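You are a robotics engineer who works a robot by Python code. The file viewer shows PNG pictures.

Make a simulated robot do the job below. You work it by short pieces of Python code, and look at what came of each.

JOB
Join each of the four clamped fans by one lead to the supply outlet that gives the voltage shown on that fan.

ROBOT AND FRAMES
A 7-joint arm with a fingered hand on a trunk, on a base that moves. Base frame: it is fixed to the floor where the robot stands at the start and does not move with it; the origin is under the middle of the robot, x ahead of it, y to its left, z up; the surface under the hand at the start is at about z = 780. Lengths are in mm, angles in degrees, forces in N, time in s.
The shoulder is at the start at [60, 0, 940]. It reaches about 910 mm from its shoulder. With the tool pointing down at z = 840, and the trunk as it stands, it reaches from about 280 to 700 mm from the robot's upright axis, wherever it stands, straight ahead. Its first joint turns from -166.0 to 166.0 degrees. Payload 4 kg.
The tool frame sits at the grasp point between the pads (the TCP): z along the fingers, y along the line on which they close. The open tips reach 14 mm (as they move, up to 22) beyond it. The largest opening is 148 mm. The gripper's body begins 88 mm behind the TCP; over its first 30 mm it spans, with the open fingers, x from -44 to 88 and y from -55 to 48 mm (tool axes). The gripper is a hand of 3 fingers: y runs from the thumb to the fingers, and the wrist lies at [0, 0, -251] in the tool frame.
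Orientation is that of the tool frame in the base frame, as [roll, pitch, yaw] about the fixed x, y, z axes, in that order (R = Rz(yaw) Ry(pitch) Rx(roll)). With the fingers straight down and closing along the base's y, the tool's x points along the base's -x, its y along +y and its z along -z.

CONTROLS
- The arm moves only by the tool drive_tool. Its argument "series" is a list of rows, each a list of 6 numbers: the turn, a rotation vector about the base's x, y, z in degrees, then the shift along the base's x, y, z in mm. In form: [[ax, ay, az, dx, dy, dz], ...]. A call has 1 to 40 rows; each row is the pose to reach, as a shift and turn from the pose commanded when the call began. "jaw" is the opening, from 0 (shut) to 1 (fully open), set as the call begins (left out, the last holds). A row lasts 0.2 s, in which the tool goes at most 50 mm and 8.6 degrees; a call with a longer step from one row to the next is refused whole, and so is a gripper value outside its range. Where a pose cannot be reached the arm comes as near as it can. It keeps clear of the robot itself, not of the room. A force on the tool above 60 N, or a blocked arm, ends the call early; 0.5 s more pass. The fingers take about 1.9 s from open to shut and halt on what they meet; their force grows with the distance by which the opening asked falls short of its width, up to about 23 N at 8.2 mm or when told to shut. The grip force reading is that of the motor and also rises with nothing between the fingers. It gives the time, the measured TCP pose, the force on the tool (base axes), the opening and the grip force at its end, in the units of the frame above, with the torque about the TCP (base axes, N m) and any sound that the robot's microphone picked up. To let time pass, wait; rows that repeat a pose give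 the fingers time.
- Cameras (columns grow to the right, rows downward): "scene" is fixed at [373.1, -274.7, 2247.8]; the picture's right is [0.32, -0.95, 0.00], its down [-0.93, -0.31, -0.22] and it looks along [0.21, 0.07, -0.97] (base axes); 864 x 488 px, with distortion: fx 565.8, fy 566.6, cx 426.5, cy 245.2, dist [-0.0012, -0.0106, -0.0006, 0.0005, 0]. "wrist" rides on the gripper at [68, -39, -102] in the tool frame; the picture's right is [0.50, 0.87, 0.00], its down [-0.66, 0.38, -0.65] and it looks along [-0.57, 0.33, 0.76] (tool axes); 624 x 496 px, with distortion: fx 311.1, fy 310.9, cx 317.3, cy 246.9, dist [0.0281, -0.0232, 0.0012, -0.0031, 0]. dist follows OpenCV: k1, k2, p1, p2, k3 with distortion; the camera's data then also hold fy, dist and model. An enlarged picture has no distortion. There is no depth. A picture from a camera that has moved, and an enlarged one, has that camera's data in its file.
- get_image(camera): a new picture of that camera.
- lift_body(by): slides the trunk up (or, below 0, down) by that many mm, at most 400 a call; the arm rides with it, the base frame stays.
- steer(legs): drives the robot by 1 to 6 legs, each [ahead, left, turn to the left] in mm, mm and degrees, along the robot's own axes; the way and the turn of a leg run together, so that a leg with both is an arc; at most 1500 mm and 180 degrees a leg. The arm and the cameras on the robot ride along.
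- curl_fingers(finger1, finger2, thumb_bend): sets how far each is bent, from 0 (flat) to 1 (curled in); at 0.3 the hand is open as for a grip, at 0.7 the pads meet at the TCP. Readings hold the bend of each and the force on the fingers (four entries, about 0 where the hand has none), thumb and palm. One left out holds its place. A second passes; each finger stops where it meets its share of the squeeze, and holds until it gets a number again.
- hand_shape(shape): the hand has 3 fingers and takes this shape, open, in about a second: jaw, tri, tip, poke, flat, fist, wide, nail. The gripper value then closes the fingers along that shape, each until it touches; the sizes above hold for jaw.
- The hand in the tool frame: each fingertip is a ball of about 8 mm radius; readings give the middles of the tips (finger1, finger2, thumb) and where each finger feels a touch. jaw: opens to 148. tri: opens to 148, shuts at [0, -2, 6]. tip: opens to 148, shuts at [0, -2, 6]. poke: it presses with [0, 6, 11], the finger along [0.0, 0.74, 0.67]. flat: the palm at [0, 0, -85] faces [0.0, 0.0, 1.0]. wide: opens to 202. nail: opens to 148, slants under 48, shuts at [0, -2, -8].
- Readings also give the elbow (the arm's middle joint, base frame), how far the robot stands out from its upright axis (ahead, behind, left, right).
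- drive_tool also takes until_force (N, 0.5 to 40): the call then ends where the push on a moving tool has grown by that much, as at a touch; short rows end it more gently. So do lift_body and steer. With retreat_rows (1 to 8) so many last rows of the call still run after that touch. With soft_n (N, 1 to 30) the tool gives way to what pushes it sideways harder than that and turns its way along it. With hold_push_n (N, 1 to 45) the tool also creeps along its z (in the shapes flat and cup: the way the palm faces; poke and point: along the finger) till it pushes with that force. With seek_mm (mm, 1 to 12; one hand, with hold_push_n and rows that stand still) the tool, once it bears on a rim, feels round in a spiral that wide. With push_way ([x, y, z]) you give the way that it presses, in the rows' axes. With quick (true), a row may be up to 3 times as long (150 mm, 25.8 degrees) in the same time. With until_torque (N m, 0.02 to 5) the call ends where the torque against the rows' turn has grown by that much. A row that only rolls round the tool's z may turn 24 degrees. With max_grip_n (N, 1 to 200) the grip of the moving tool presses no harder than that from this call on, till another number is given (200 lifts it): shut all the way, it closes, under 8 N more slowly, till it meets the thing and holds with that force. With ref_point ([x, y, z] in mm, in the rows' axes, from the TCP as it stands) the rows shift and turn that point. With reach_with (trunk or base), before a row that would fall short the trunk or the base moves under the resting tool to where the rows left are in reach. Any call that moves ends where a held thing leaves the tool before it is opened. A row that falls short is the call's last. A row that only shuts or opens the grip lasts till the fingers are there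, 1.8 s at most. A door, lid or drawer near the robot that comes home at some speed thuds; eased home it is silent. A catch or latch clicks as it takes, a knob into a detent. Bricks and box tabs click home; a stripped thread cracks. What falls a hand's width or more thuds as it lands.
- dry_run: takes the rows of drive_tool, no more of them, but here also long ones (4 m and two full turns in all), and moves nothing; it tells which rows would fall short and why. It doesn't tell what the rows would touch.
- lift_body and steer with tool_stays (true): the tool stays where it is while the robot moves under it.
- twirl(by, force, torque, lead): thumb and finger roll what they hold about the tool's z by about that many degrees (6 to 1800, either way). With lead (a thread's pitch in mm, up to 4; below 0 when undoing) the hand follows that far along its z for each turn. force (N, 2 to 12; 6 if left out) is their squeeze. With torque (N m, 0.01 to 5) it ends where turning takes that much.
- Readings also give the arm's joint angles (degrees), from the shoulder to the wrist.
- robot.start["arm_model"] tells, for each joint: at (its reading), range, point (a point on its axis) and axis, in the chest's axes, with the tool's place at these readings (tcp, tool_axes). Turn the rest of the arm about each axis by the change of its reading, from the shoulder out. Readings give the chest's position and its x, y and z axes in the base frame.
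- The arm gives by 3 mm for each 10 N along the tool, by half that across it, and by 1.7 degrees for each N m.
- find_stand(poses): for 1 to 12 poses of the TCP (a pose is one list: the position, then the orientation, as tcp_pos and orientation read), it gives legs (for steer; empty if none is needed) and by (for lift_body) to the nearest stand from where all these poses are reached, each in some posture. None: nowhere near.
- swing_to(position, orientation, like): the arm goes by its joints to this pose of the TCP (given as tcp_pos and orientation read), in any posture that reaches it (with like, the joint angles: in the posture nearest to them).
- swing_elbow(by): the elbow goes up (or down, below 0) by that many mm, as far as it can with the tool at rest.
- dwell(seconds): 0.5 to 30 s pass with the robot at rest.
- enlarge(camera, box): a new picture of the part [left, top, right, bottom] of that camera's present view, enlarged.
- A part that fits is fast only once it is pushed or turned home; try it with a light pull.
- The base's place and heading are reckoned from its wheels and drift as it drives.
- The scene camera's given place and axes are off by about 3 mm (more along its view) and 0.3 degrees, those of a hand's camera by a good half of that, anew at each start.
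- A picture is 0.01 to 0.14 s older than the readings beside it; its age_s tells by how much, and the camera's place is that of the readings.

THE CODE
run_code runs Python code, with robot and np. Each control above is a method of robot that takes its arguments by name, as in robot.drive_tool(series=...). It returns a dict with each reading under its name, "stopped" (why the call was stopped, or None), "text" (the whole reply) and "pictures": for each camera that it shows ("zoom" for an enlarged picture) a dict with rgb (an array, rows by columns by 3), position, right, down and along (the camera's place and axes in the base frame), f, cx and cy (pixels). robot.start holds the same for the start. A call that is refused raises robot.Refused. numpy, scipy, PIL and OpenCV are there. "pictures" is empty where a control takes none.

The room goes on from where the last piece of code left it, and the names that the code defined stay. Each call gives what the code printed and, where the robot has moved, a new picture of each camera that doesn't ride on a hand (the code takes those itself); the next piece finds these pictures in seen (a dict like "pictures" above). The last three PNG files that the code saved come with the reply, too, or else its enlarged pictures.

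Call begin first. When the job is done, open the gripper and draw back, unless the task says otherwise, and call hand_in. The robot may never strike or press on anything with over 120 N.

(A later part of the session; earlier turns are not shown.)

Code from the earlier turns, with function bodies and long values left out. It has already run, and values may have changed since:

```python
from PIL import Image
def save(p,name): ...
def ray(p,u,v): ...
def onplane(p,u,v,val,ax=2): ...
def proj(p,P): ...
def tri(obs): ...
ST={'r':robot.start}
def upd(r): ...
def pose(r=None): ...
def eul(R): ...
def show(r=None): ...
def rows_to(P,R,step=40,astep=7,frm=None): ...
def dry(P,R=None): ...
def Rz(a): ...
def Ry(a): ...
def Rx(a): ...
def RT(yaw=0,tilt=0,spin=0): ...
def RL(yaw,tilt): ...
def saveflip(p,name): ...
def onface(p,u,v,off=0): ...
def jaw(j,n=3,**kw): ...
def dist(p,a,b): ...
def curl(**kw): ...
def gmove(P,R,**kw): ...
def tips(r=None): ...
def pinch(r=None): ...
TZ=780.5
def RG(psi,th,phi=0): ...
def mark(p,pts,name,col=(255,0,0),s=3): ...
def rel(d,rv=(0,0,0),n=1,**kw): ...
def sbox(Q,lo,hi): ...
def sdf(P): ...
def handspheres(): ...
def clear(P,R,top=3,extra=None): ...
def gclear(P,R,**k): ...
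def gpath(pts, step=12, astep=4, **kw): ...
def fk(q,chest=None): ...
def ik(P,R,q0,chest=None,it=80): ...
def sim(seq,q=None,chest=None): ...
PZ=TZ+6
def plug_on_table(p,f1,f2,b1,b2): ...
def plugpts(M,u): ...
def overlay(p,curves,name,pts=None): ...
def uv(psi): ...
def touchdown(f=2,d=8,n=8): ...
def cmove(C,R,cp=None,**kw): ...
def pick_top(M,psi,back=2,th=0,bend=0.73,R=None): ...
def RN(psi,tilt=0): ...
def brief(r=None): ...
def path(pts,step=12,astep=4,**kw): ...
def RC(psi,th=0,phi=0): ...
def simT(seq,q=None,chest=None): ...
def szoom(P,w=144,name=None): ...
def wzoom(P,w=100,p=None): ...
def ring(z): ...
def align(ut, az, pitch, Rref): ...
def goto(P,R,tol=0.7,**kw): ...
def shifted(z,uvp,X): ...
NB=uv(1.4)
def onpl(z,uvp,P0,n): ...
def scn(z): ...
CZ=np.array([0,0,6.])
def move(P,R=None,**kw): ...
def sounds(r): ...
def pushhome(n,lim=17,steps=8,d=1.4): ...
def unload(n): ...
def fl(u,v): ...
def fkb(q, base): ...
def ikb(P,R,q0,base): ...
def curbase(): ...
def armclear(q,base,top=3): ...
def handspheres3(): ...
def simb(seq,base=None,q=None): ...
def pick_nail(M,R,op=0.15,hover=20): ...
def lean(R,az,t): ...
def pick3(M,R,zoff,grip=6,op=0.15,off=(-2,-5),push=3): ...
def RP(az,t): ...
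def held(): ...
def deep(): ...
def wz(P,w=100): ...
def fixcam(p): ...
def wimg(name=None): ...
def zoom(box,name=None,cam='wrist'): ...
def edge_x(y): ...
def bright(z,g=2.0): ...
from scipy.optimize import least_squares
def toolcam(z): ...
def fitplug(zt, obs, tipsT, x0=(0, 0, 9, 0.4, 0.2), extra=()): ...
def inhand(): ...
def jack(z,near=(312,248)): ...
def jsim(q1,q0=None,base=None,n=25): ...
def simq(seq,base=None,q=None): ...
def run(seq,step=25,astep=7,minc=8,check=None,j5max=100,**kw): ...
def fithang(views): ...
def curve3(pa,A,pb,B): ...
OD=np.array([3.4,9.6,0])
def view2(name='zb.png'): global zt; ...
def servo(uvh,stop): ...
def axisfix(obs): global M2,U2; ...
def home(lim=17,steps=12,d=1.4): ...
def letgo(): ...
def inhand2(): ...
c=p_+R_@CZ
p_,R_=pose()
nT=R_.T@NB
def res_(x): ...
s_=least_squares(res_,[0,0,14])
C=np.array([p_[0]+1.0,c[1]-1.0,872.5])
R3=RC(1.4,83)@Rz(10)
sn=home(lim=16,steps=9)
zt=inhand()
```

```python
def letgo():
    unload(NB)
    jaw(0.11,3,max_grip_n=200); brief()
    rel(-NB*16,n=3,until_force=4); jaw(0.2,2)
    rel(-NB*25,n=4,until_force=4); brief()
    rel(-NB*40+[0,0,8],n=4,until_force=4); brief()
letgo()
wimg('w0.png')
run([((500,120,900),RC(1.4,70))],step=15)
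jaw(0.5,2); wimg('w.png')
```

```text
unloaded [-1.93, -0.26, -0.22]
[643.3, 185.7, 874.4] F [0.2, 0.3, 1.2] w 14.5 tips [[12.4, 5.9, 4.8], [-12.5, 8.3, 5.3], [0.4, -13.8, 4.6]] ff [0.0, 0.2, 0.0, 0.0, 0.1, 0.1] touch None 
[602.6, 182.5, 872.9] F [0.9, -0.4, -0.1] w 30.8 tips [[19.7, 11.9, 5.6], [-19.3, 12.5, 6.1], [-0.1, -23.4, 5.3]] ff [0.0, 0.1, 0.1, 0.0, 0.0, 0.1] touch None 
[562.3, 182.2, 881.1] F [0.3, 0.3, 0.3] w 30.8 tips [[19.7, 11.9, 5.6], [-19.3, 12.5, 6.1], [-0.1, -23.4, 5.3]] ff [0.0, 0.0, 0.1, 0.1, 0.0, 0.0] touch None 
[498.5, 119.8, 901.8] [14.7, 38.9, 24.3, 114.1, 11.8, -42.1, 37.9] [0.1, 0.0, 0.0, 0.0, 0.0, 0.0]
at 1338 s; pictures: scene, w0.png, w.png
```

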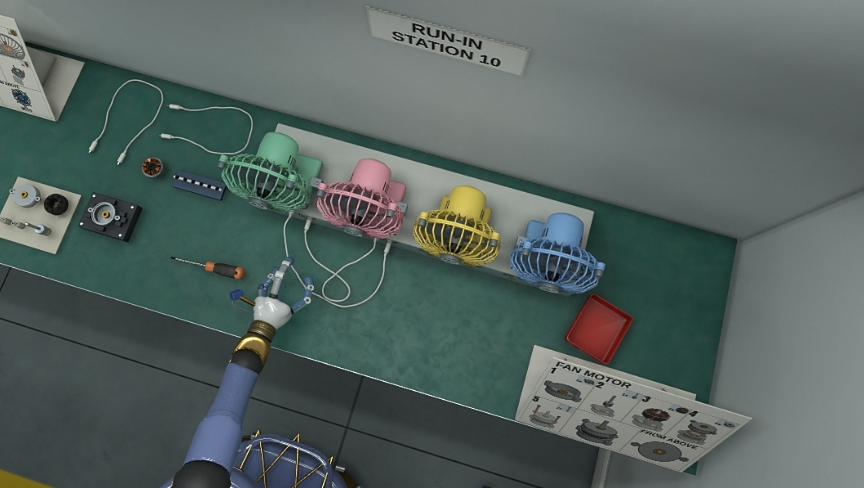

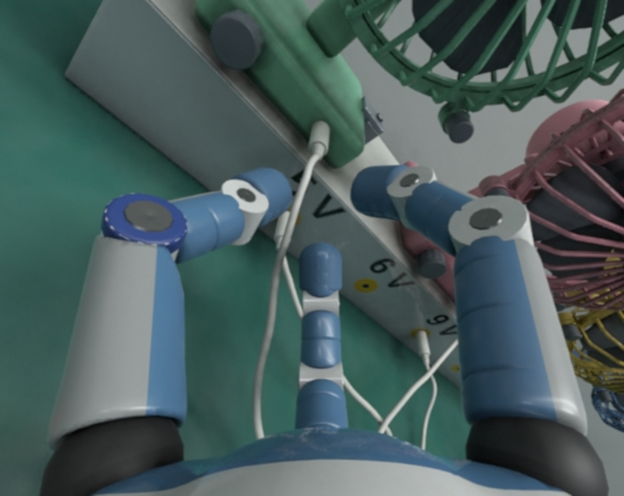

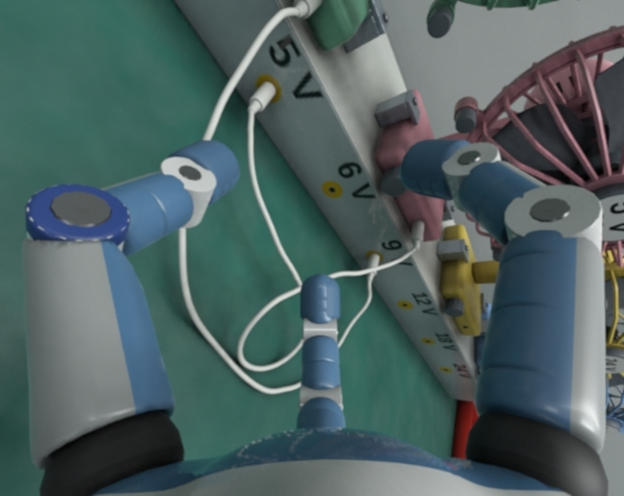

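```python
ok=run([((440,60,930),RC(1.4,50)),((340,30,950),RC(0,10)),((300,80,950),RN(-150))],step=25,astep=8)
if ok:
    r=upd(robot.lift_body(by=150)); print(curbase())
    r=upd(robot.steer(legs=[[60,520,0],[200,20,0]])); print(curbase()); show()
    r=upd(robot.hand_shape(shape='nail')); jaw(0.15,1,max_grip_n=200)
z=szoom(np.array([700,640,785.]),w=260,name='sz.png')
```

```text
[441.6, 61.5, 929.6] [18.1, 22.3, 18.2, 115.4, 19.3, -7.1, 34.0] [0.0, 0.0, 0.0, 0.0, 0.1, 0.1] 
[340.5, 27.7, 949.3] [-6.2, 20.0, -15.5, 96.8, 8.3, 54.2, 47.8] [0.0, 0.0, 0.0, 0.0, 0.0, 0.0] 
[297.8, 81.4, 949.6] [-12.6, 19.5, -14.5, 96.7, 4.8, 64.3, 57.2] [0.0, 0.0, 0.0, 0.0, 0.1, 0.1] 
(-215.2, 74.4, 0.2, 1150.4)
(39.5, 603.5, 0.2, 1152.1)
t 1350.2 pos [550.7, 610.6, 1099.5] ori [179.6, 0.1, 29.6] F [-0.2, -1.2, -0.7] T [0.01, 0.03, 0.02] w 74.3 gf 0.1 ff [0.0, 0.0, 0.0, 0.1, 0.0, 0.1] stop None
at 1354 s; pictures: scene, sz.png
```

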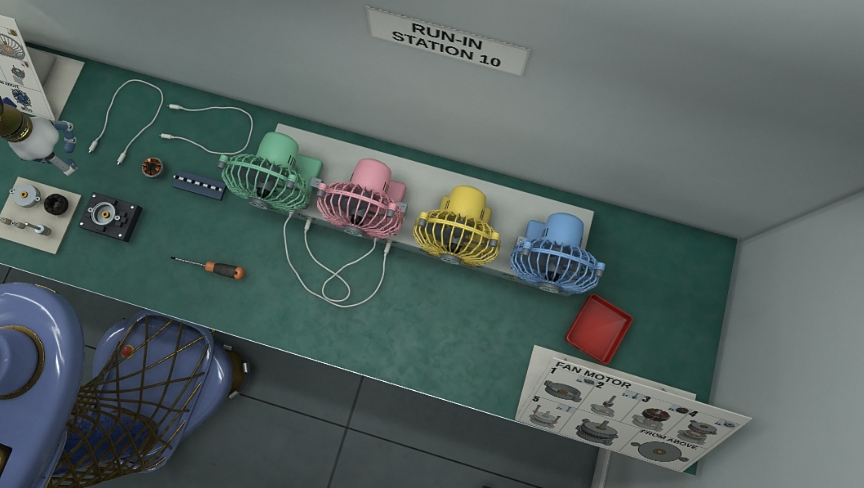

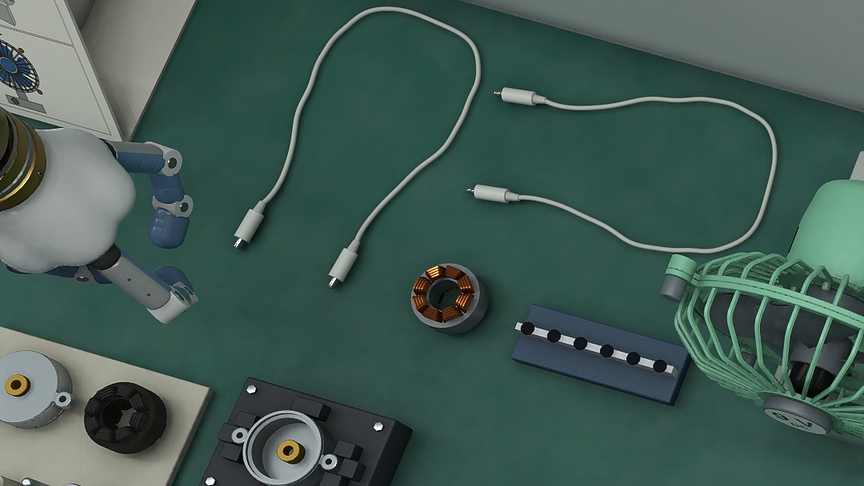

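```python
M0=onplane(scn(z),344,263,PZ); print(M0)
ok=run([((620,690,950),RN(-180)),(M0+[0,8,60],RN(-195))],step=25,astep=8)
upd(robot.dwell(seconds=0.5)); z=wzoom(M0+[0,8,0],w=190); save(z,'z.png')
lift=[((660,720,880),RN(-195,-5)),((710,735,1080),RN(-190,-30)),((730,735,1280),RN(-185,-50)),((710,725,1420),RN(-180,-58)),((640,680,1425),RN(-180,-55))]
print('\n'.join(simq(lift)[4]))
```

```text
[660.8 699.7 786.5]
[620.7, 688.5, 949.7] [-20.4, 43.7, -16.8, 86.1, 14.6, 52.7, 88.9] [0.0, 0.1, 0.0, 0.0, 0.0, 0.1] 
[660.5, 708.5, 847.8] [-20.7, 61.0, -17.6, 73.0, 20.8, 49.1, 102.9] [0.1, 0.1, 0.0, 0.1, 0.0, 0.0] 
[660. 720. 880.] q [-24.6  55.4 -19.7  79.1  19.8  44.4 105. ] err 0.0 (84, 'table', 'f150') (113, 'table', 'chest')
[ 710.  735. 1080.] q [-38.9  35.8 -32.2  86.    9.2  35.2 110.3] err 0.0 (116, 'table', 'f150') (113, 'table', 'chest')
[ 730.  735. 1280.] q [-48.3  22.4 -41.6  81.5  -1.9  33.4 111.8] err 0.0 (179, 'wall', 'cam') (113, 'table', 'chest')
[ 710.  725. 1420.] q [-47.9  14.  -41.   71.4  -2.8  40.9 104.1] err 0.0 (185, 'wall', 'f30') (113, 'table', 'chest')
[ 640.  680. 1425.] q [-55.6  -1.5 -41.9  83.5 -17.   44.5 109.6] err 0.0 (218, 'wall', 'f30') (113, 'table', 'chest')
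at 1359 s; pictures: scene, z.png
```

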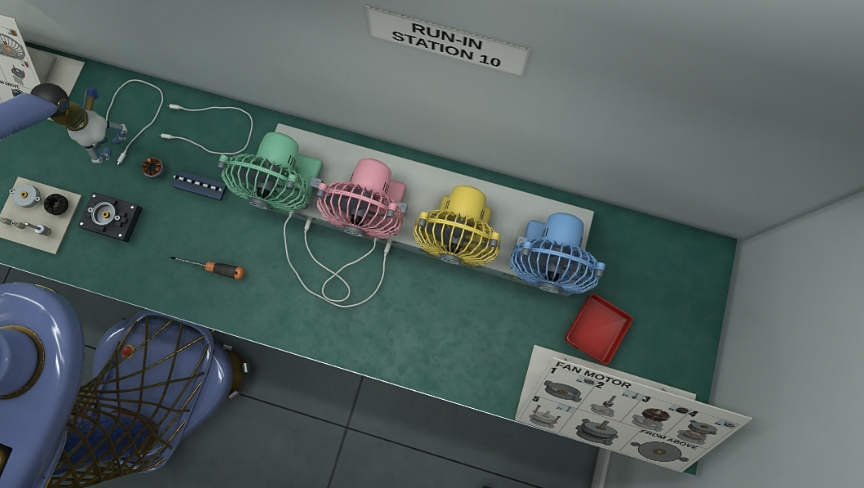

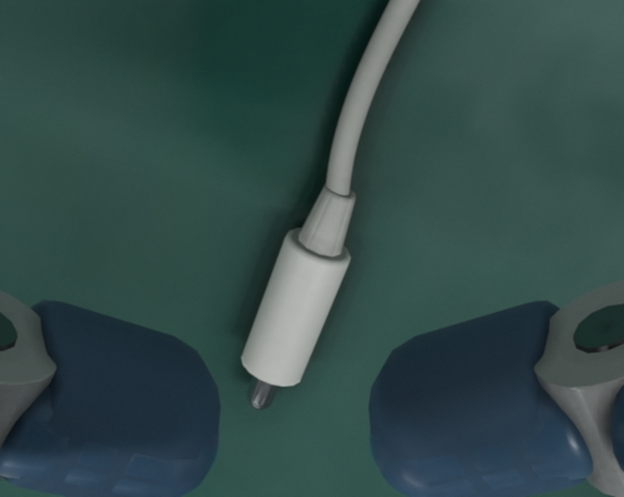

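```python
M,psi=plug_on_table(z,(242,360),(301,381),(287,233),(351,256))
qend=simq(lift)[3]
b2=(-200,-237,0.2,1152.)
lay=[((545,-140,1420),RN(-180,-55)),((545,-140,1330),RN(-180,-52)),((440,-240,1240),RN(-180,-45)),((320,-340,1120),RN(-180,-30)),((230,-385,950),RN(-165,-12)),((215,-380,780),RN(-130,-3)),((220,-365,600),RN(-100))]
print(fkb(qend,b2)[0]); print('\n'.join(simq(lay,base=b2,q=qend)[4]))
def pick4(M,R,grip=5,op=0.15,off=(0,-4),f=4.5):
    jaw(op,1,max_grip_n=200)
    T=M-R@np.array([*off,0]); T[2]=TZ
    r=move(T+[0,0,20],R,quiet=True,step=8,until_force=4)
    if r['stopped']: return False
    goto(T+[0,0,8],R,step=4,until_force=4)
    if ST['r']['stopped']: return False
    z1=zoom([230,150,430,310])
    touchdown(f=f,d=16,n=10); brief()
    r=upd(robot.drive_tool(series=[[0]*6]*3,jaw=0,max_grip_n=grip,hold_push_n=3.5)); brief()
    rel([0,0,12],n=2); brief()
    z2=zoom([230,150,430,310]); Image.fromarray(np.hstack([z1['rgb'],z2['rgb']])).save('g.png')
    return held()
ok=pick4(M,RN(psi)); print(ok,deep())
```

```text
mid [648.6 707.1 786.5] psi 176.9 len 26.5
[ 402.8 -161.1 1424.6]
[ 545. -140. 1420.] q [-28.9  31.6 -39.3  43.9  19.3  54.4  91.5] err 0.0 (292, 'cage', 'f150') (322, 'table', 'chest')
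[ 545. -140. 1330.] q [-34.5  28.6 -39.3  64.3  17.9  40.7  89.8] err 0.0 (232, 'cage', 'f150') (322, 'table', 'chest')
[ 440. -240. 1240.] q [-33.9  10.1 -39.2  99.5  16.6  28.3  76.5] err 0.0 (231, 'cage', 'f150') (322, 'table', 'chest')
[ 320. -340. 1120.] q [-22.    5.4 -41.3 119.4  25.6  30.   52.6] err 0.0 (215, 'sign', 'f150') (322, 'table', 'chest')
[ 230. -385.  950.] q [ -1.   24.9 -32.1 126.9  45.1  30.3   8.4] err 0.0 (151, 'sign', 'f30') (301, 'sign', 'fore')
[ 215. -380.  780.] q [ 14.2  50.7 -11.  119.   49.6  15.  -29.6] err 0.0 (66, 'table', 'f30') (195, 'sign', 'fore')
[ 220. -365.  600.] q [ 18.7  80.3  -1.1  98.4  39.4   1.7 -48.1] err 0.0 (55, 'table', 'f30') (90, 'table', 'fore')
[649.4, 701.6, 779.9] F [0.1, 0.1, 0.3] w 22.0 tips [[17.2, 9.8, -7.8], [-16.6, 8.9, -7.3], [0.0, -18.8, -8.2]] ff [0.3, 0.3, 0.1, 0.1, 0.6, 0.0] touch [None, [-15.2, 9.0, -0.1], [0.0, -18.5, 0.4]] STOP:stopped in row 9: the force on the tool changed by as much as was asked; the commanded pose now lies on the row's line, as far along as the tool got
[648.7, 701.7, 778.9] F [0.4, 0.8, 2.8] w 16.0 tips [[12.7, 7.4, -9.0], [-11.2, 6.4, -9.9], [0.5, -14.7, -9.5]] ff [3.4, 2.0, 0.0, 0.0, 6.6, 0.0] touch [[10.0, 1.8, -7.9], [-10.0, 0.9, -8.5], [-0.5, -11.4, -5.3]] 
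[648.9, 702.6, 790.9] F [0.1, 0.6, 0.5] w 14.6 tips [[12.7, 7.4, -9.0], [-12.6, 7.0, -9.2], [0.0, -16.7, -7.2]] ff [2.6, 1.3, 0.0, 0.0, 3.6, 0.1] touch [[10.1, 3.1, -7.9], [-10.9, 0.5, -7.1], [-1.8, -9.8, -6.6]] 
True True
at 1369 s; pictures: scene, g.png
```

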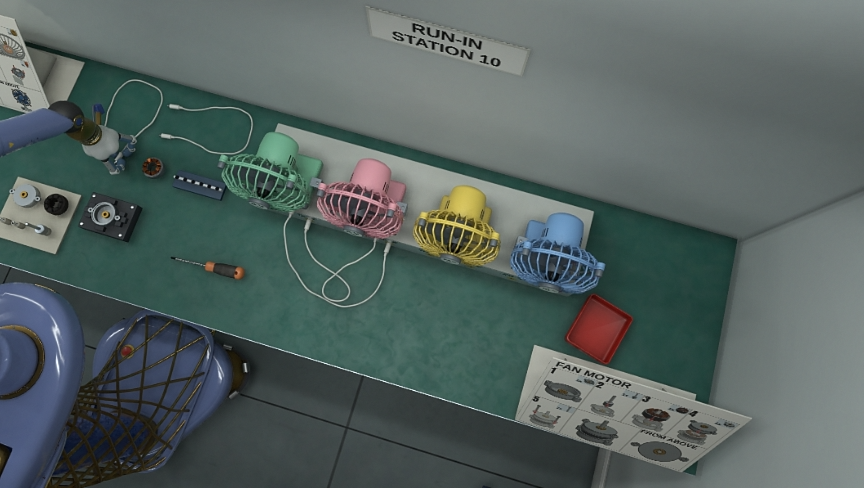

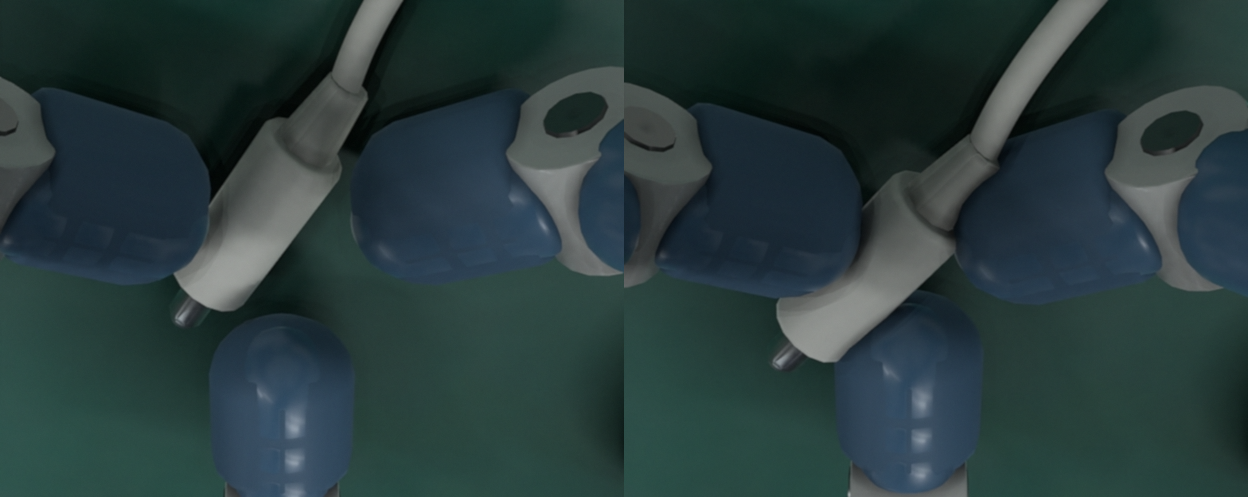

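```python
rel([0,0,-10],n=3); jaw(0.15,3,max_grip_n=200); rel([0,0,15],n=2)
goto(M+[0,0,55],RN(psi),step=15); upd(robot.dwell(seconds=0.5))
z=wzoom(M,w=150); save(z,'z.png')
```

```text
at 1374 s; pictures: scene, z.png
```

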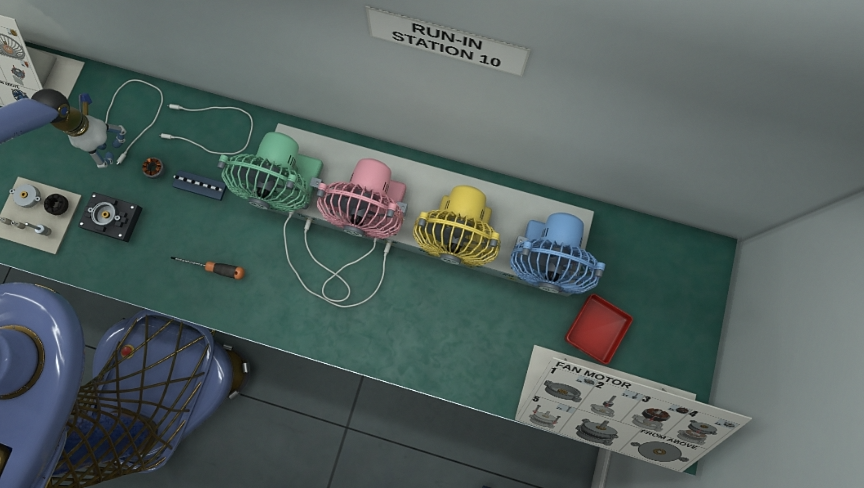

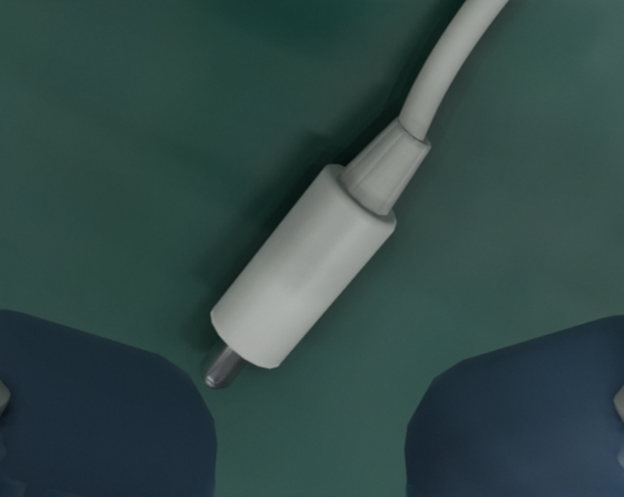

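```python
M,psi=plug_on_table(z,(211,315),(278,367),(327,167),(396,221))
ok=pick4(M,RN(psi),off=(2.3,-4),f=3.5); print(ok,deep())
```

```text
mid [645.1 707.  786.5] psi 171.1 len 26.5
[641.6, 704.0, 779.0] F [0.5, 0.2, 1.4] w 22.7 tips [[16.9, 9.4, -7.8], [-16.1, 9.7, -8.3], [0.3, -19.3, -7.9]] ff [0.0, 1.4, 0.0, 0.1, 0.6, 0.1] touch [None, [-16.3, 9.2, -1.4], [0.4, -18.9, -0.9]] STOP:stopped in row 9: the force on the tool changed by as much as was asked; the commanded pose now lies on the row's line, as far along as the tool got
[641.5, 705.3, 778.5] F [-0.7, 0.3, 2.5] w 15.1 tips [[12.4, 6.0, -9.5], [-10.9, 7.2, -9.0], [-0.2, -15.2, -9.0]] ff [2.1, 2.7, 0.0, 0.0, 6.9, 0.0] touch [[11.2, 1.0, -7.4], [-8.9, 2.6, -7.8], [0.0, -12.0, -5.9]] 
[643.5, 703.2, 789.9] F [0.0, 0.5, -0.1] w 14.8 tips [[10.7, 6.7, -8.6], [-10.9, 7.2, -9.0], [0.2, -15.0, -7.5]] ff [1.8, 2.5, 0.0, 0.0, 3.9, 0.0] touch [[10.0, 1.5, -7.4], [-9.2, 1.8, -7.6], [0.8, -10.3, -6.8]] 
True True
at 1382 s; pictures: scene, g.png
```

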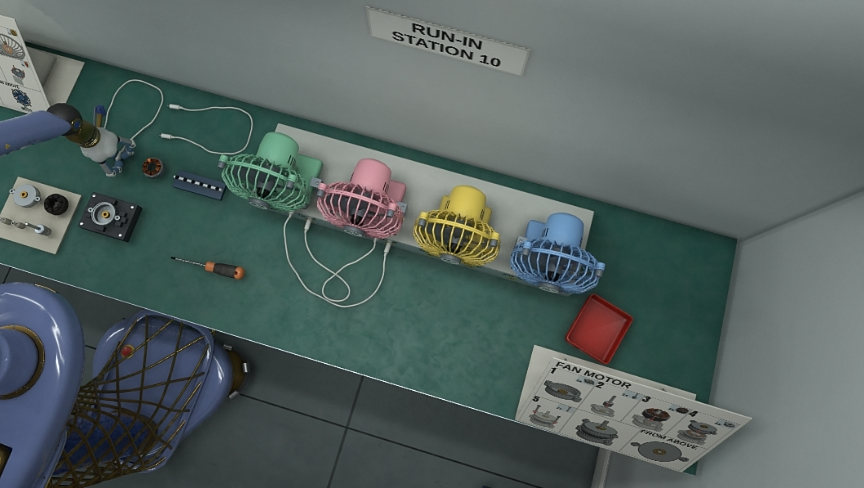

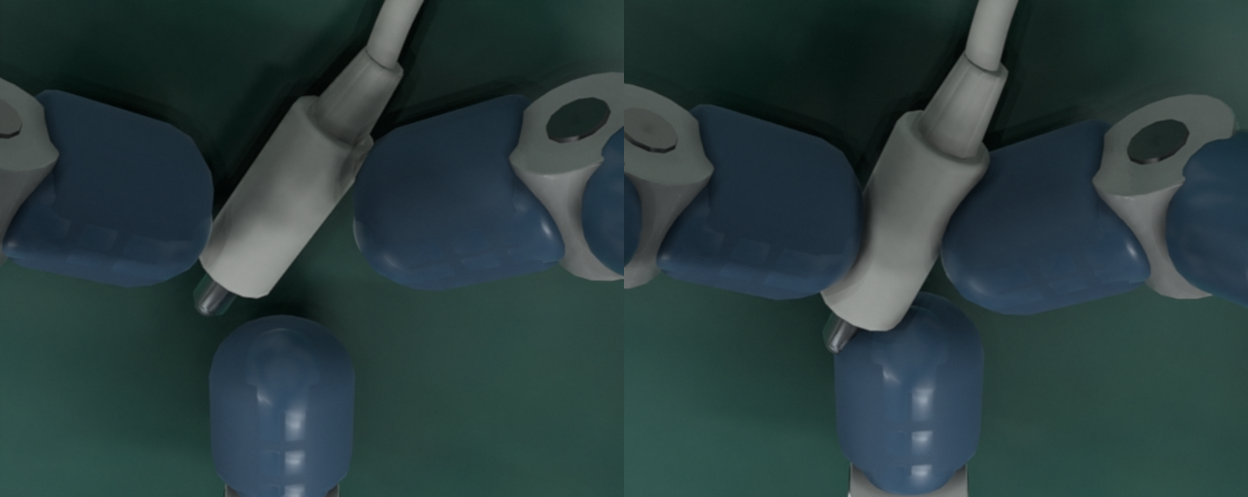

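```python
lift=[((660,720,880),RN(-189,-5)),((710,735,1080),RN(-188,-30)),((730,735,1280),RN(-185,-50)),((710,725,1420),RN(-180,-58))]
def okhold():
    r=ST['r']; t=r.get('touch')
    return bool(t) and all(x is not None for x in t) and np.mean([x[2] for x in t])<-4.0
for P,R in lift:
    move(P,R,quiet=True,step=32,astep=8); print(ST['r']['tcp_pos'],ST['r']['finger forces'],ST['r'].get('touch'))
    if not okhold(): print('weak'); break
z=zoom([230,150,430,310],'z.png')
```

```text
[660.2, 721.4, 879.9] [2.2, 2.7, 0.1, 0.0, 4.5, 0.0] [[10.2, 0.6, -7.3], [-10.0, 2.2, -8.2], [1.5, -9.8, -7.1]]
[709.3, 733.4, 1080.5] [2.4, 3.0, 0.0, 0.0, 5.0, 0.1] [[11.0, 1.4, -5.4], [-9.4, 1.5, -7.6], [0.0, -9.4, -7.3]]
[729.8, 736.8, 1279.6] [2.8, 3.3, 0.1, 0.0, 5.2, 0.0] [[11.9, 0.3, -4.7], [-10.9, 1.0, -8.3], [0.3, -9.6, -6.8]]
[709.7, 724.3, 1421.4] [2.5, 3.1, 0.1, 0.0, 5.1, 0.0] [[10.6, -0.4, -4.5], [-11.0, 1.4, -7.4], [-0.7, -9.7, -7.0]]
at 1390 s; pictures: scene, z.png
```

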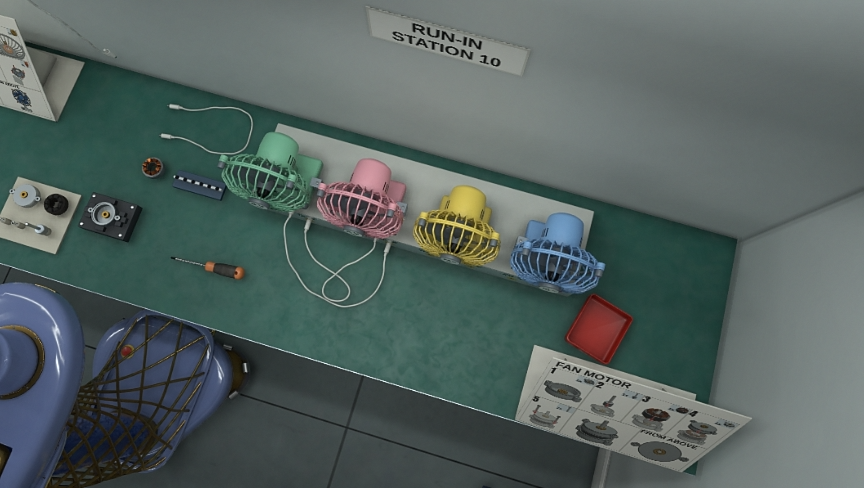

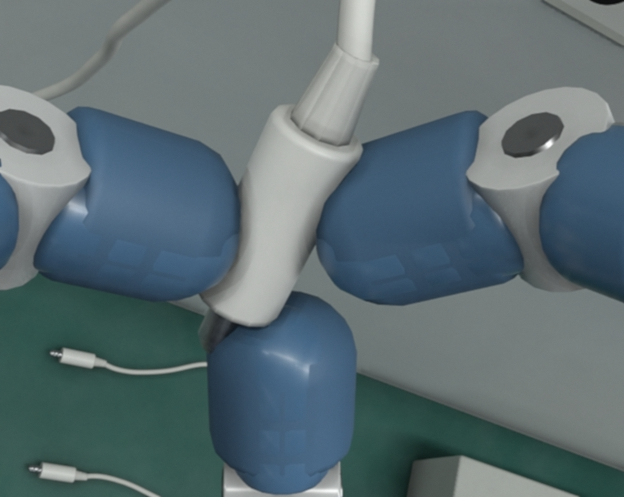

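```python
def RT(t,yaw=0): return Rz(yaw)@RN(-180,-t)@Rz(-90)
move((640,680,1430),RT(62),quiet=True,step=20,astep=8.4); print(ST['r']['joint angles'],ST['r']['finger forces'],ST['r'].get('touch'))
z=zoom([230,150,430,310],'z.png')
if okhold():
    r=upd(robot.steer(legs=[[-120,-150,0],[-120,-690,0]])); print(curbase(),r['stopped'],r['tcp_pos'],r['finger forces'],r.get('touch'),r['time_s'])
z=zoom([230,150,430,310],'z2.png')
```

```text
[-51.6, -5.7, -34.7, 90.9, -28.7, 35.8, 29.3] [3.0, 2.5, 0.1, 0.0, 5.0, 0.0] [[9.7, 0.0, -4.9], [-12.4, 0.8, -7.0], [0.8, -10.1, -7.2]]
(-196.5, -216.8, -0.2, 1151.5) None [405.6, -140.8, 1427.2] [2.7, 2.9, 0.0, 0.0, 5.2, 0.1] [[9.6, 0.8, -3.7], [-9.5, -0.3, -2.6], [0.6, -8.4, -7.5]] 1402.8
at 1403 s; pictures: scene, z.png, z2.png
```

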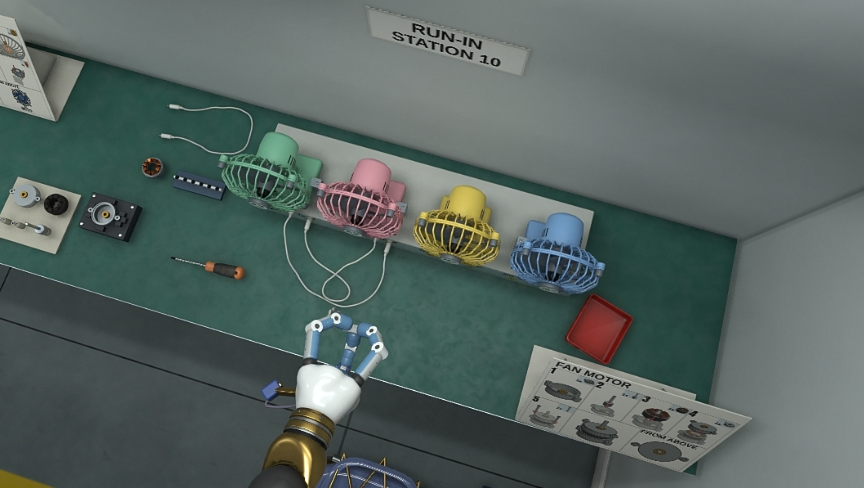

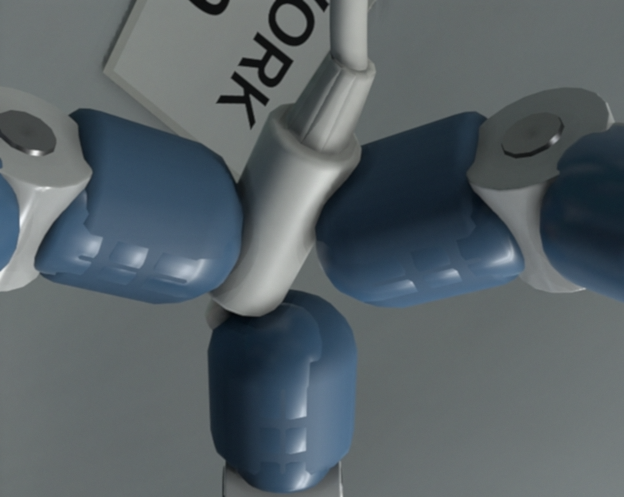

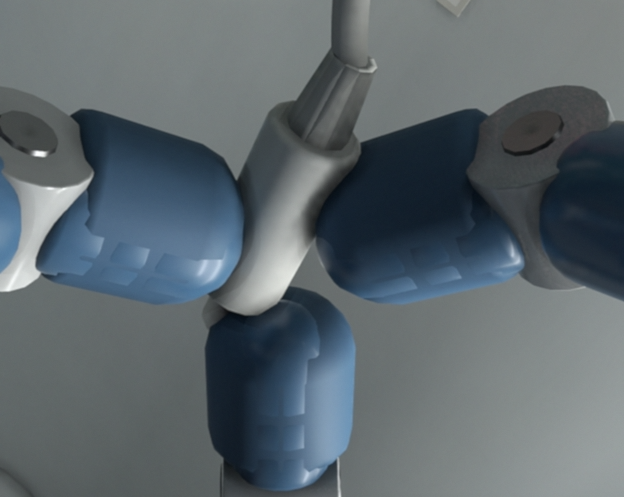

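```python
lay=[((540,-230,1395),RT(58)),((540,-230,1300),RT(52)),((440,-310,1130),RT(35)),((355,-365,900),RT(8))]
for P,R in lay:
    move(P,R,quiet=True,step=32,astep=8); print(ST['r']['tcp_pos'],ST['r']['joint angles'],ST['r']['finger forces'],ST['r'].get('touch'))
    if not held(): print('lost'); break
z=zoom([230,150,430,310],'z.png')
print('\n'.join(simq([((235,-385,830),RN(-90)),((220,-370,620),RN(-95))])[4]))
```

```text
[538.2, -229.6, 1396.8] [-21.8, 22.2, -36.1, 63.8, 26.5, 41.2, -16.0] [2.6, 3.0, 0.1, 0.0, 5.2, 0.1] [[9.4, -0.3, -2.6], [-9.6, 0.2, -3.0], [1.2, -9.3, -6.3]]
[537.5, -230.3, 1299.4] [-21.0, 23.2, -32.8, 75.5, 27.7, 34.3, -19.4] [2.8, 2.8, 0.1, 0.0, 5.2, 0.0] [[10.4, -0.3, -3.4], [-10.2, -0.3, -4.1], [1.2, -8.6, -6.5]]
!! SHORT by 5.5 [-11.1, 21.2, -28.9, 99.2, 35.0, 31.7, -38.4] []
[445.0, -308.3, 1131.4] [-11.1, 21.2, -28.9, 99.2, 35.0, 31.7, -38.4] [2.8, 2.7, 0.0, 0.0, 5.2, 0.1] [[9.6, 0.1, -2.7], [-10.1, -1.1, -2.3], [1.4, -7.8, -5.9]]
!! SHORT by 4.0 [-0.7, 44.3, -25.5, 100.6, 35.9, 35.4, -46.2] []
[351.3, -366.4, 900.8] [-0.7, 44.3, -25.5, 100.6, 35.9, 35.4, -46.2] [2.8, 2.4, 0.0, 0.0, 4.8, 0.1] [[10.0, -0.3, -3.2], [-10.1, -0.9, -2.4], [0.9, -9.4, -6.4]]
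[ 235. -385.  830.] q [  6.3  46.2 -21.5 115.1  37.8  25.6 -56.8] err 0.0 (83, 'table', 'f30') (175, 'sign', 'fore')
[ 220. -370.  620.] q [ 20.1  77.1  -3.3  99.9  47.3   4.4 -63.3] err 0.0 (54, 'table', 'body') (102, 'table', 'fore')
at 1414 s; pictures: scene, z.png
```

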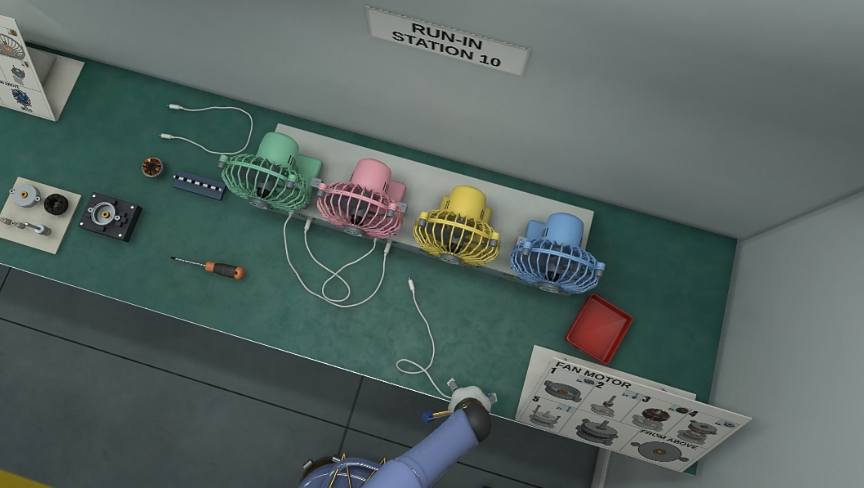

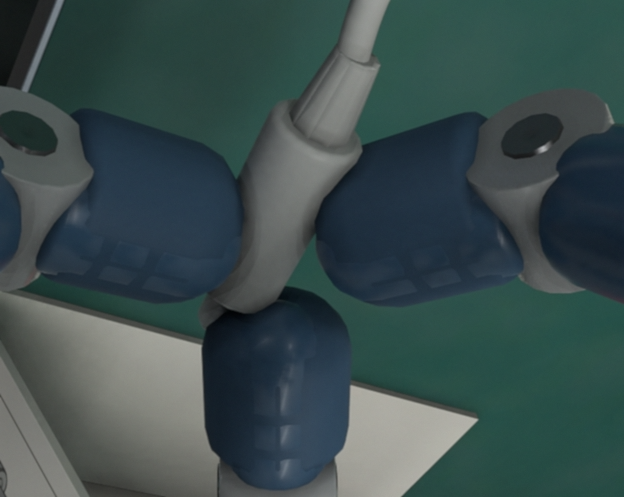

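```python
for P,R in [((240,-385,830),RN(-90)),((225,-375,720),RN(-93)),((225,-365,640),RN(-95))]:
    move(P,R,quiet=True,step=20,astep=8); print(ST['r']['tcp_pos'],ST['r']['joint angles'],ST['r']['finger forces'],ST['r'].get('touch'))
    if not held(): print('lost'); break
z=szoom(np.array([430,-260,785.]),w=200,name='sz.png')
```

```text
[241.3, -384.1, 827.8] [5.9, 46.8, -21.7, 114.5, 38.2, 25.5, -56.6] [3.0, 2.3, 0.0, 0.0, 4.8, 0.1] [[9.8, 0.1, -2.3], [-9.8, -1.0, -3.2], [1.6, -9.6, -5.9]]
[226.6, -375.5, 718.0] [15.2, 61.7, -9.4, 110.2, 44.1, 11.8, -60.1] [2.9, 2.3, 0.1, 0.1, 4.8, 0.1] [[10.1, 0.2, -2.4], [-9.4, -0.7, -2.8], [0.9, -9.1, -5.8]]
[223.5, -365.4, 642.4] [19.4, 73.5, -3.6, 102.8, 44.7, 5.1, -60.2] [3.1, 2.2, 0.0, 0.0, 4.7, 0.0] [[10.5, -0.2, -2.5], [-9.2, -0.6, -3.3], [0.7, -8.6, -6.3]]
at 1419 s; pictures: scene, sz.png
```

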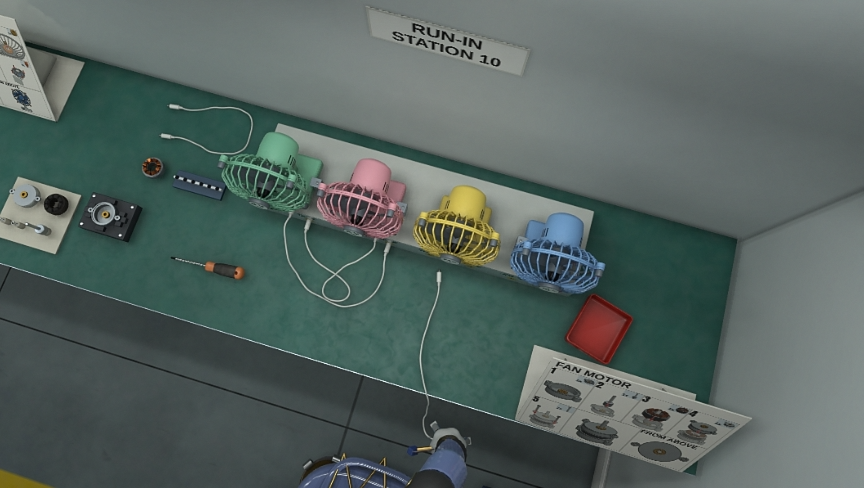

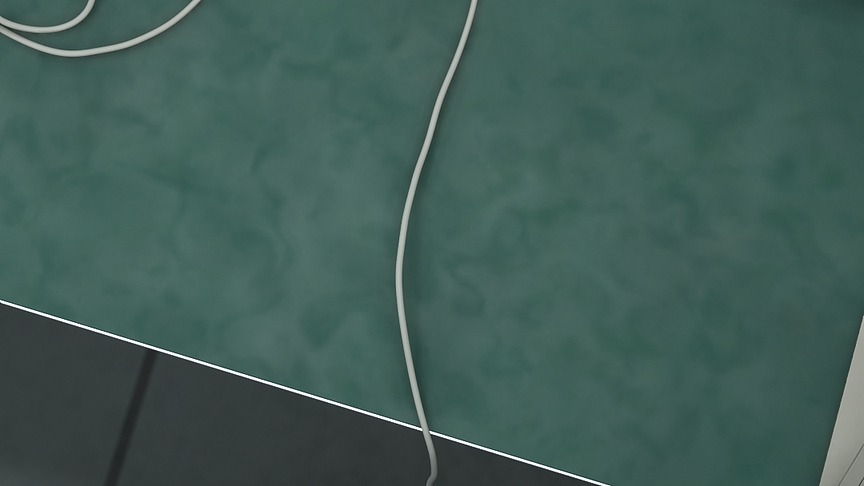

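```python
ok=run([((238,-335,560),RN(-95))],step=15)
jaw(0.3,4,max_grip_n=200); print(sounds(ST['r']))
ok=run([((205,-340,640),RN(-95)),((190,-300,780),RN(-90))],step=20)
z=szoom(np.array([430,-260,785.]),w=240,name='sz.png')
```

```text
[240.6, -333.7, 559.4] [14.6, 87.3, -3.2, 89.4, 46.0, 4.7, -55.8] [3.3, 2.0, 0.1, 0.0, 4.9, 0.0] 
[]
[202.4, -339.7, 641.6] [21.7, 72.9, 1.6, 108.7, 42.0, -2.5, -58.1] [0.0, 0.0, 0.1, 0.1, 0.2, 0.0] 
[191.1, -302.1, 778.2] [7.9, 48.6, -7.2, 127.0, 49.9, 7.0, -62.4] [0.0, 0.0, 0.0, 0.1, 0.0, 0.0]
at 1427 s; pictures: scene, sz.png
```

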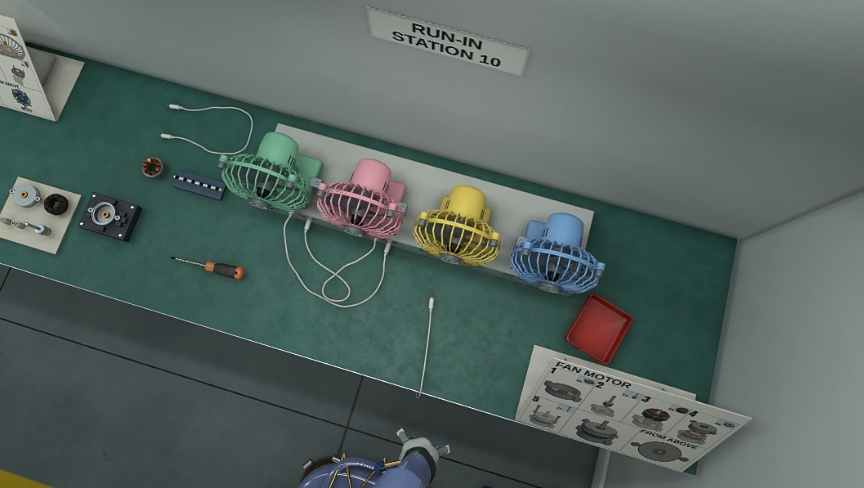

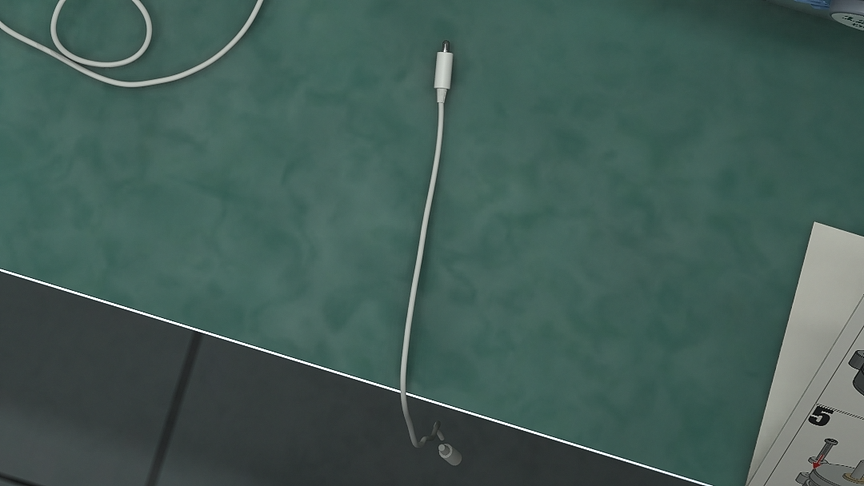

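```python
r=upd(robot.hand_shape(shape='tri')); jaw(0.28,1,max_grip_n=200)
seq=[((190,-280,800),RN(-30)),((195,-260,780),RC(180,-18))]
print('\n'.join(simq(seq)[4]))
ok=run(seq,step=25,astep=8)
if ok:
    r=upd(robot.lift_body(by=-150)); print(curbase(),r['joint angles'],r['tcp_pos'])
    upd(robot.dwell(seconds=0.5)); p1=wimg('w0.png')
zs=szoom(np.array([430,-260,785.]),w=240,name='sz.png')
```

```text
[ 190. -280.  800.] q [  7.4  44.4  -3.6 129.4  22.2   6.7 -92.3] err 0.0 (90, 'table', 'f150') (246, 'sign', 'fore')
[ 195. -260.  780.] q [   8.1   49.7   -1.3  140.7   -8.   -28.4 -121.4] err 0.0 (92, 'table', 'f150') (265, 'table', 'fore')
[190.8, -278.7, 799.6] [8.2, 44.1, -3.0, 129.4, 19.8, 6.9, -90.0] [0.1, 0.0, 0.0, 0.0, 0.0, 0.1] 
[195.6, -260.0, 780.5] [6.9, 49.1, -2.8, 140.9, -9.9, -28.1, -119.2] [0.0, 0.0, 0.0, 0.0, 0.0, 0.0] 
(-196.0, -215.5, -0.2, 1002.7) [7.4, 49.4, -2.2, 140.7, -9.1, -28.1, -120.1] [194.9, -260.1, 631.3]
at 1443 s; pictures: scene, w0.png, sz.png
```

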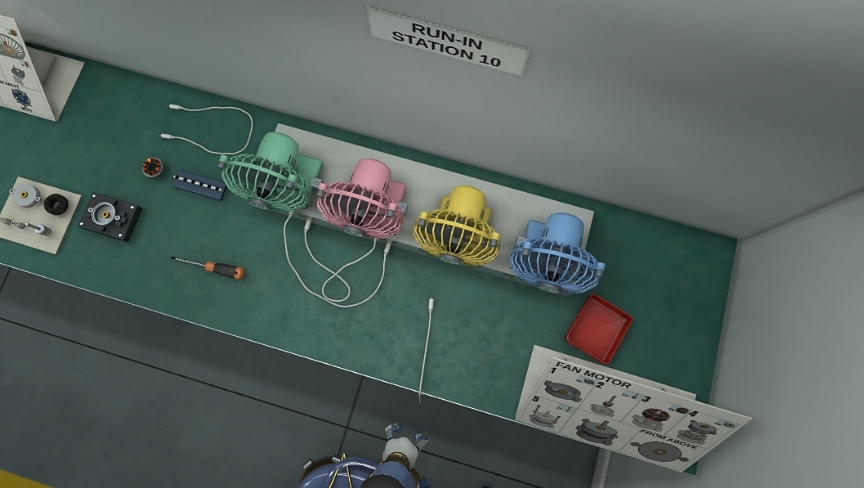

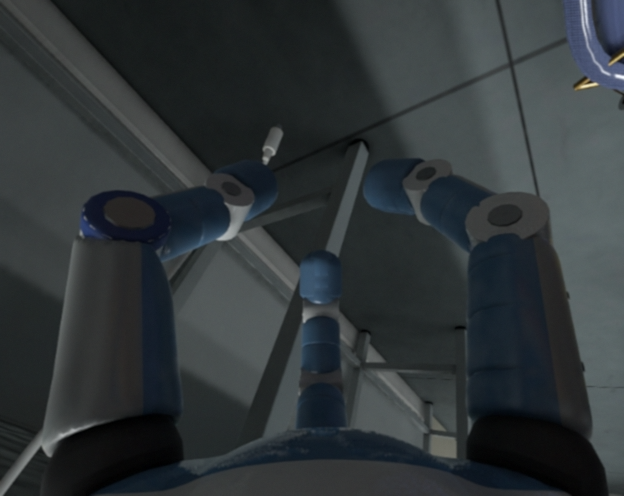

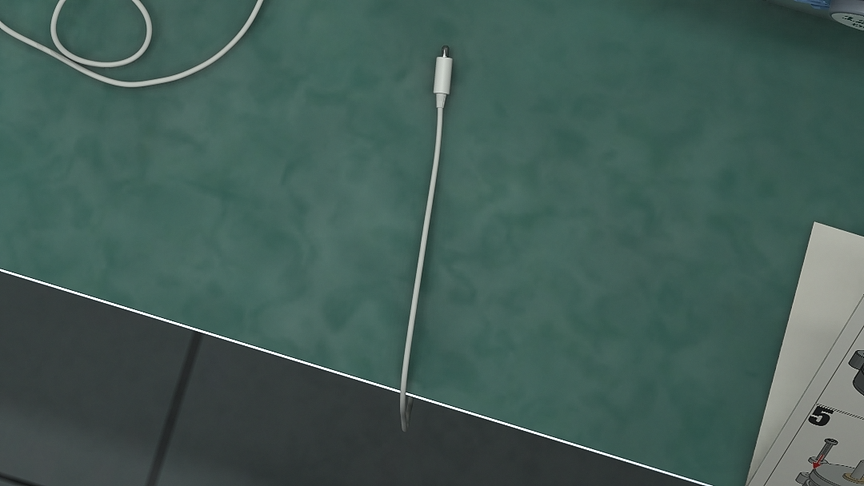

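```python
print(onplane(p1,272,142,450),onplane(p1,272,142,480))
Mh=onplane(p1,272,142,465); Rh=RC(180,-29)
run([(Mh+[-80,35,50],Rh)],step=20); upd(robot.dwell(seconds=0.5)); pc=wimg('w.png')
```

```text
[ 321.4 -239.   450. ] [ 299.5 -248.9  480. ]
[231.5, -208.6, 515.1] [-1.0, 76.1, 0.5, 126.2, 1.1, -51.2, -120.0] [0.0, 0.0, 0.1, 0.1, 0.1, 0.0]
at 1446 s; pictures: scene, w.png
```

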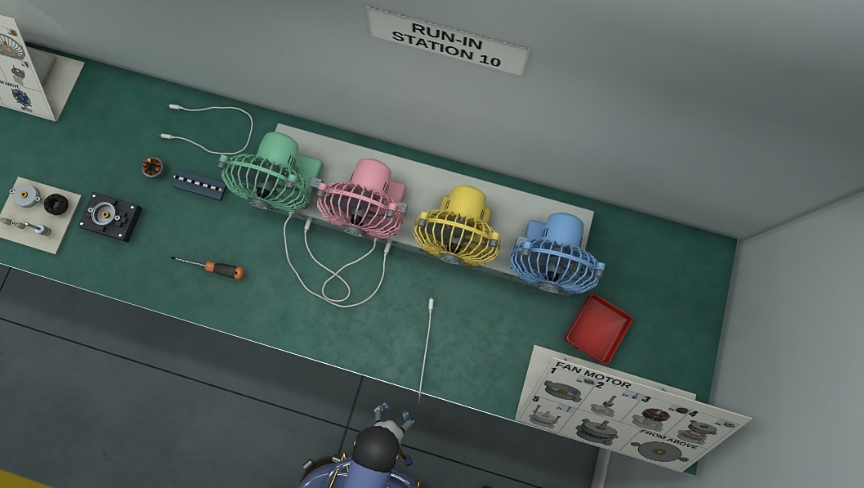

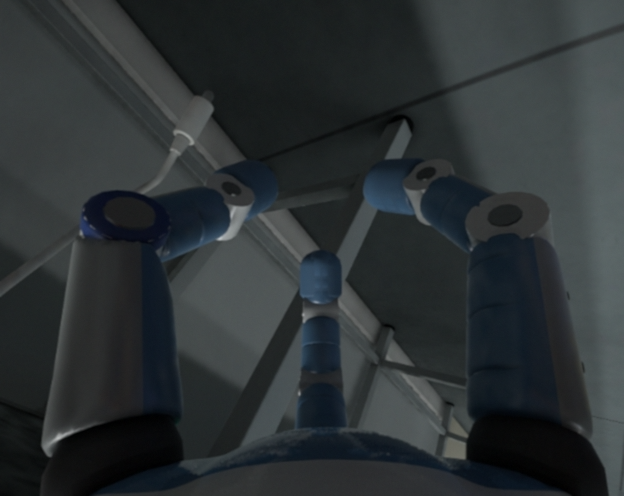

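```python
Mh,res=tri([(p1,272,142),(pc,194,120)]); print(Mh,res)
za=bright(wzoom(onplane(pc,194,120,Mh[2]),w=104,p=pc)); save(za,'za.png')
run([(Mh+[-45,-14,5],Rh)],step=14); upd(robot.dwell(seconds=0.5)); pb=wimg('w.png'); zb=bright(wzoom(Mh,w=124,p=pb)); save(zb,'zb.png')
```

```text
[ 288.  -257.5  492.6] [4.5, 4.5]
[241.9, -272.8, 497.1] [7.5, 78.4, -4.0, 121.2, -10.1, -48.9, -118.7] [0.1, 0.0, 0.0, 0.1, 0.1, 0.0]
at 1448 s; pictures: scene, za.png, w.png, zb.png
```

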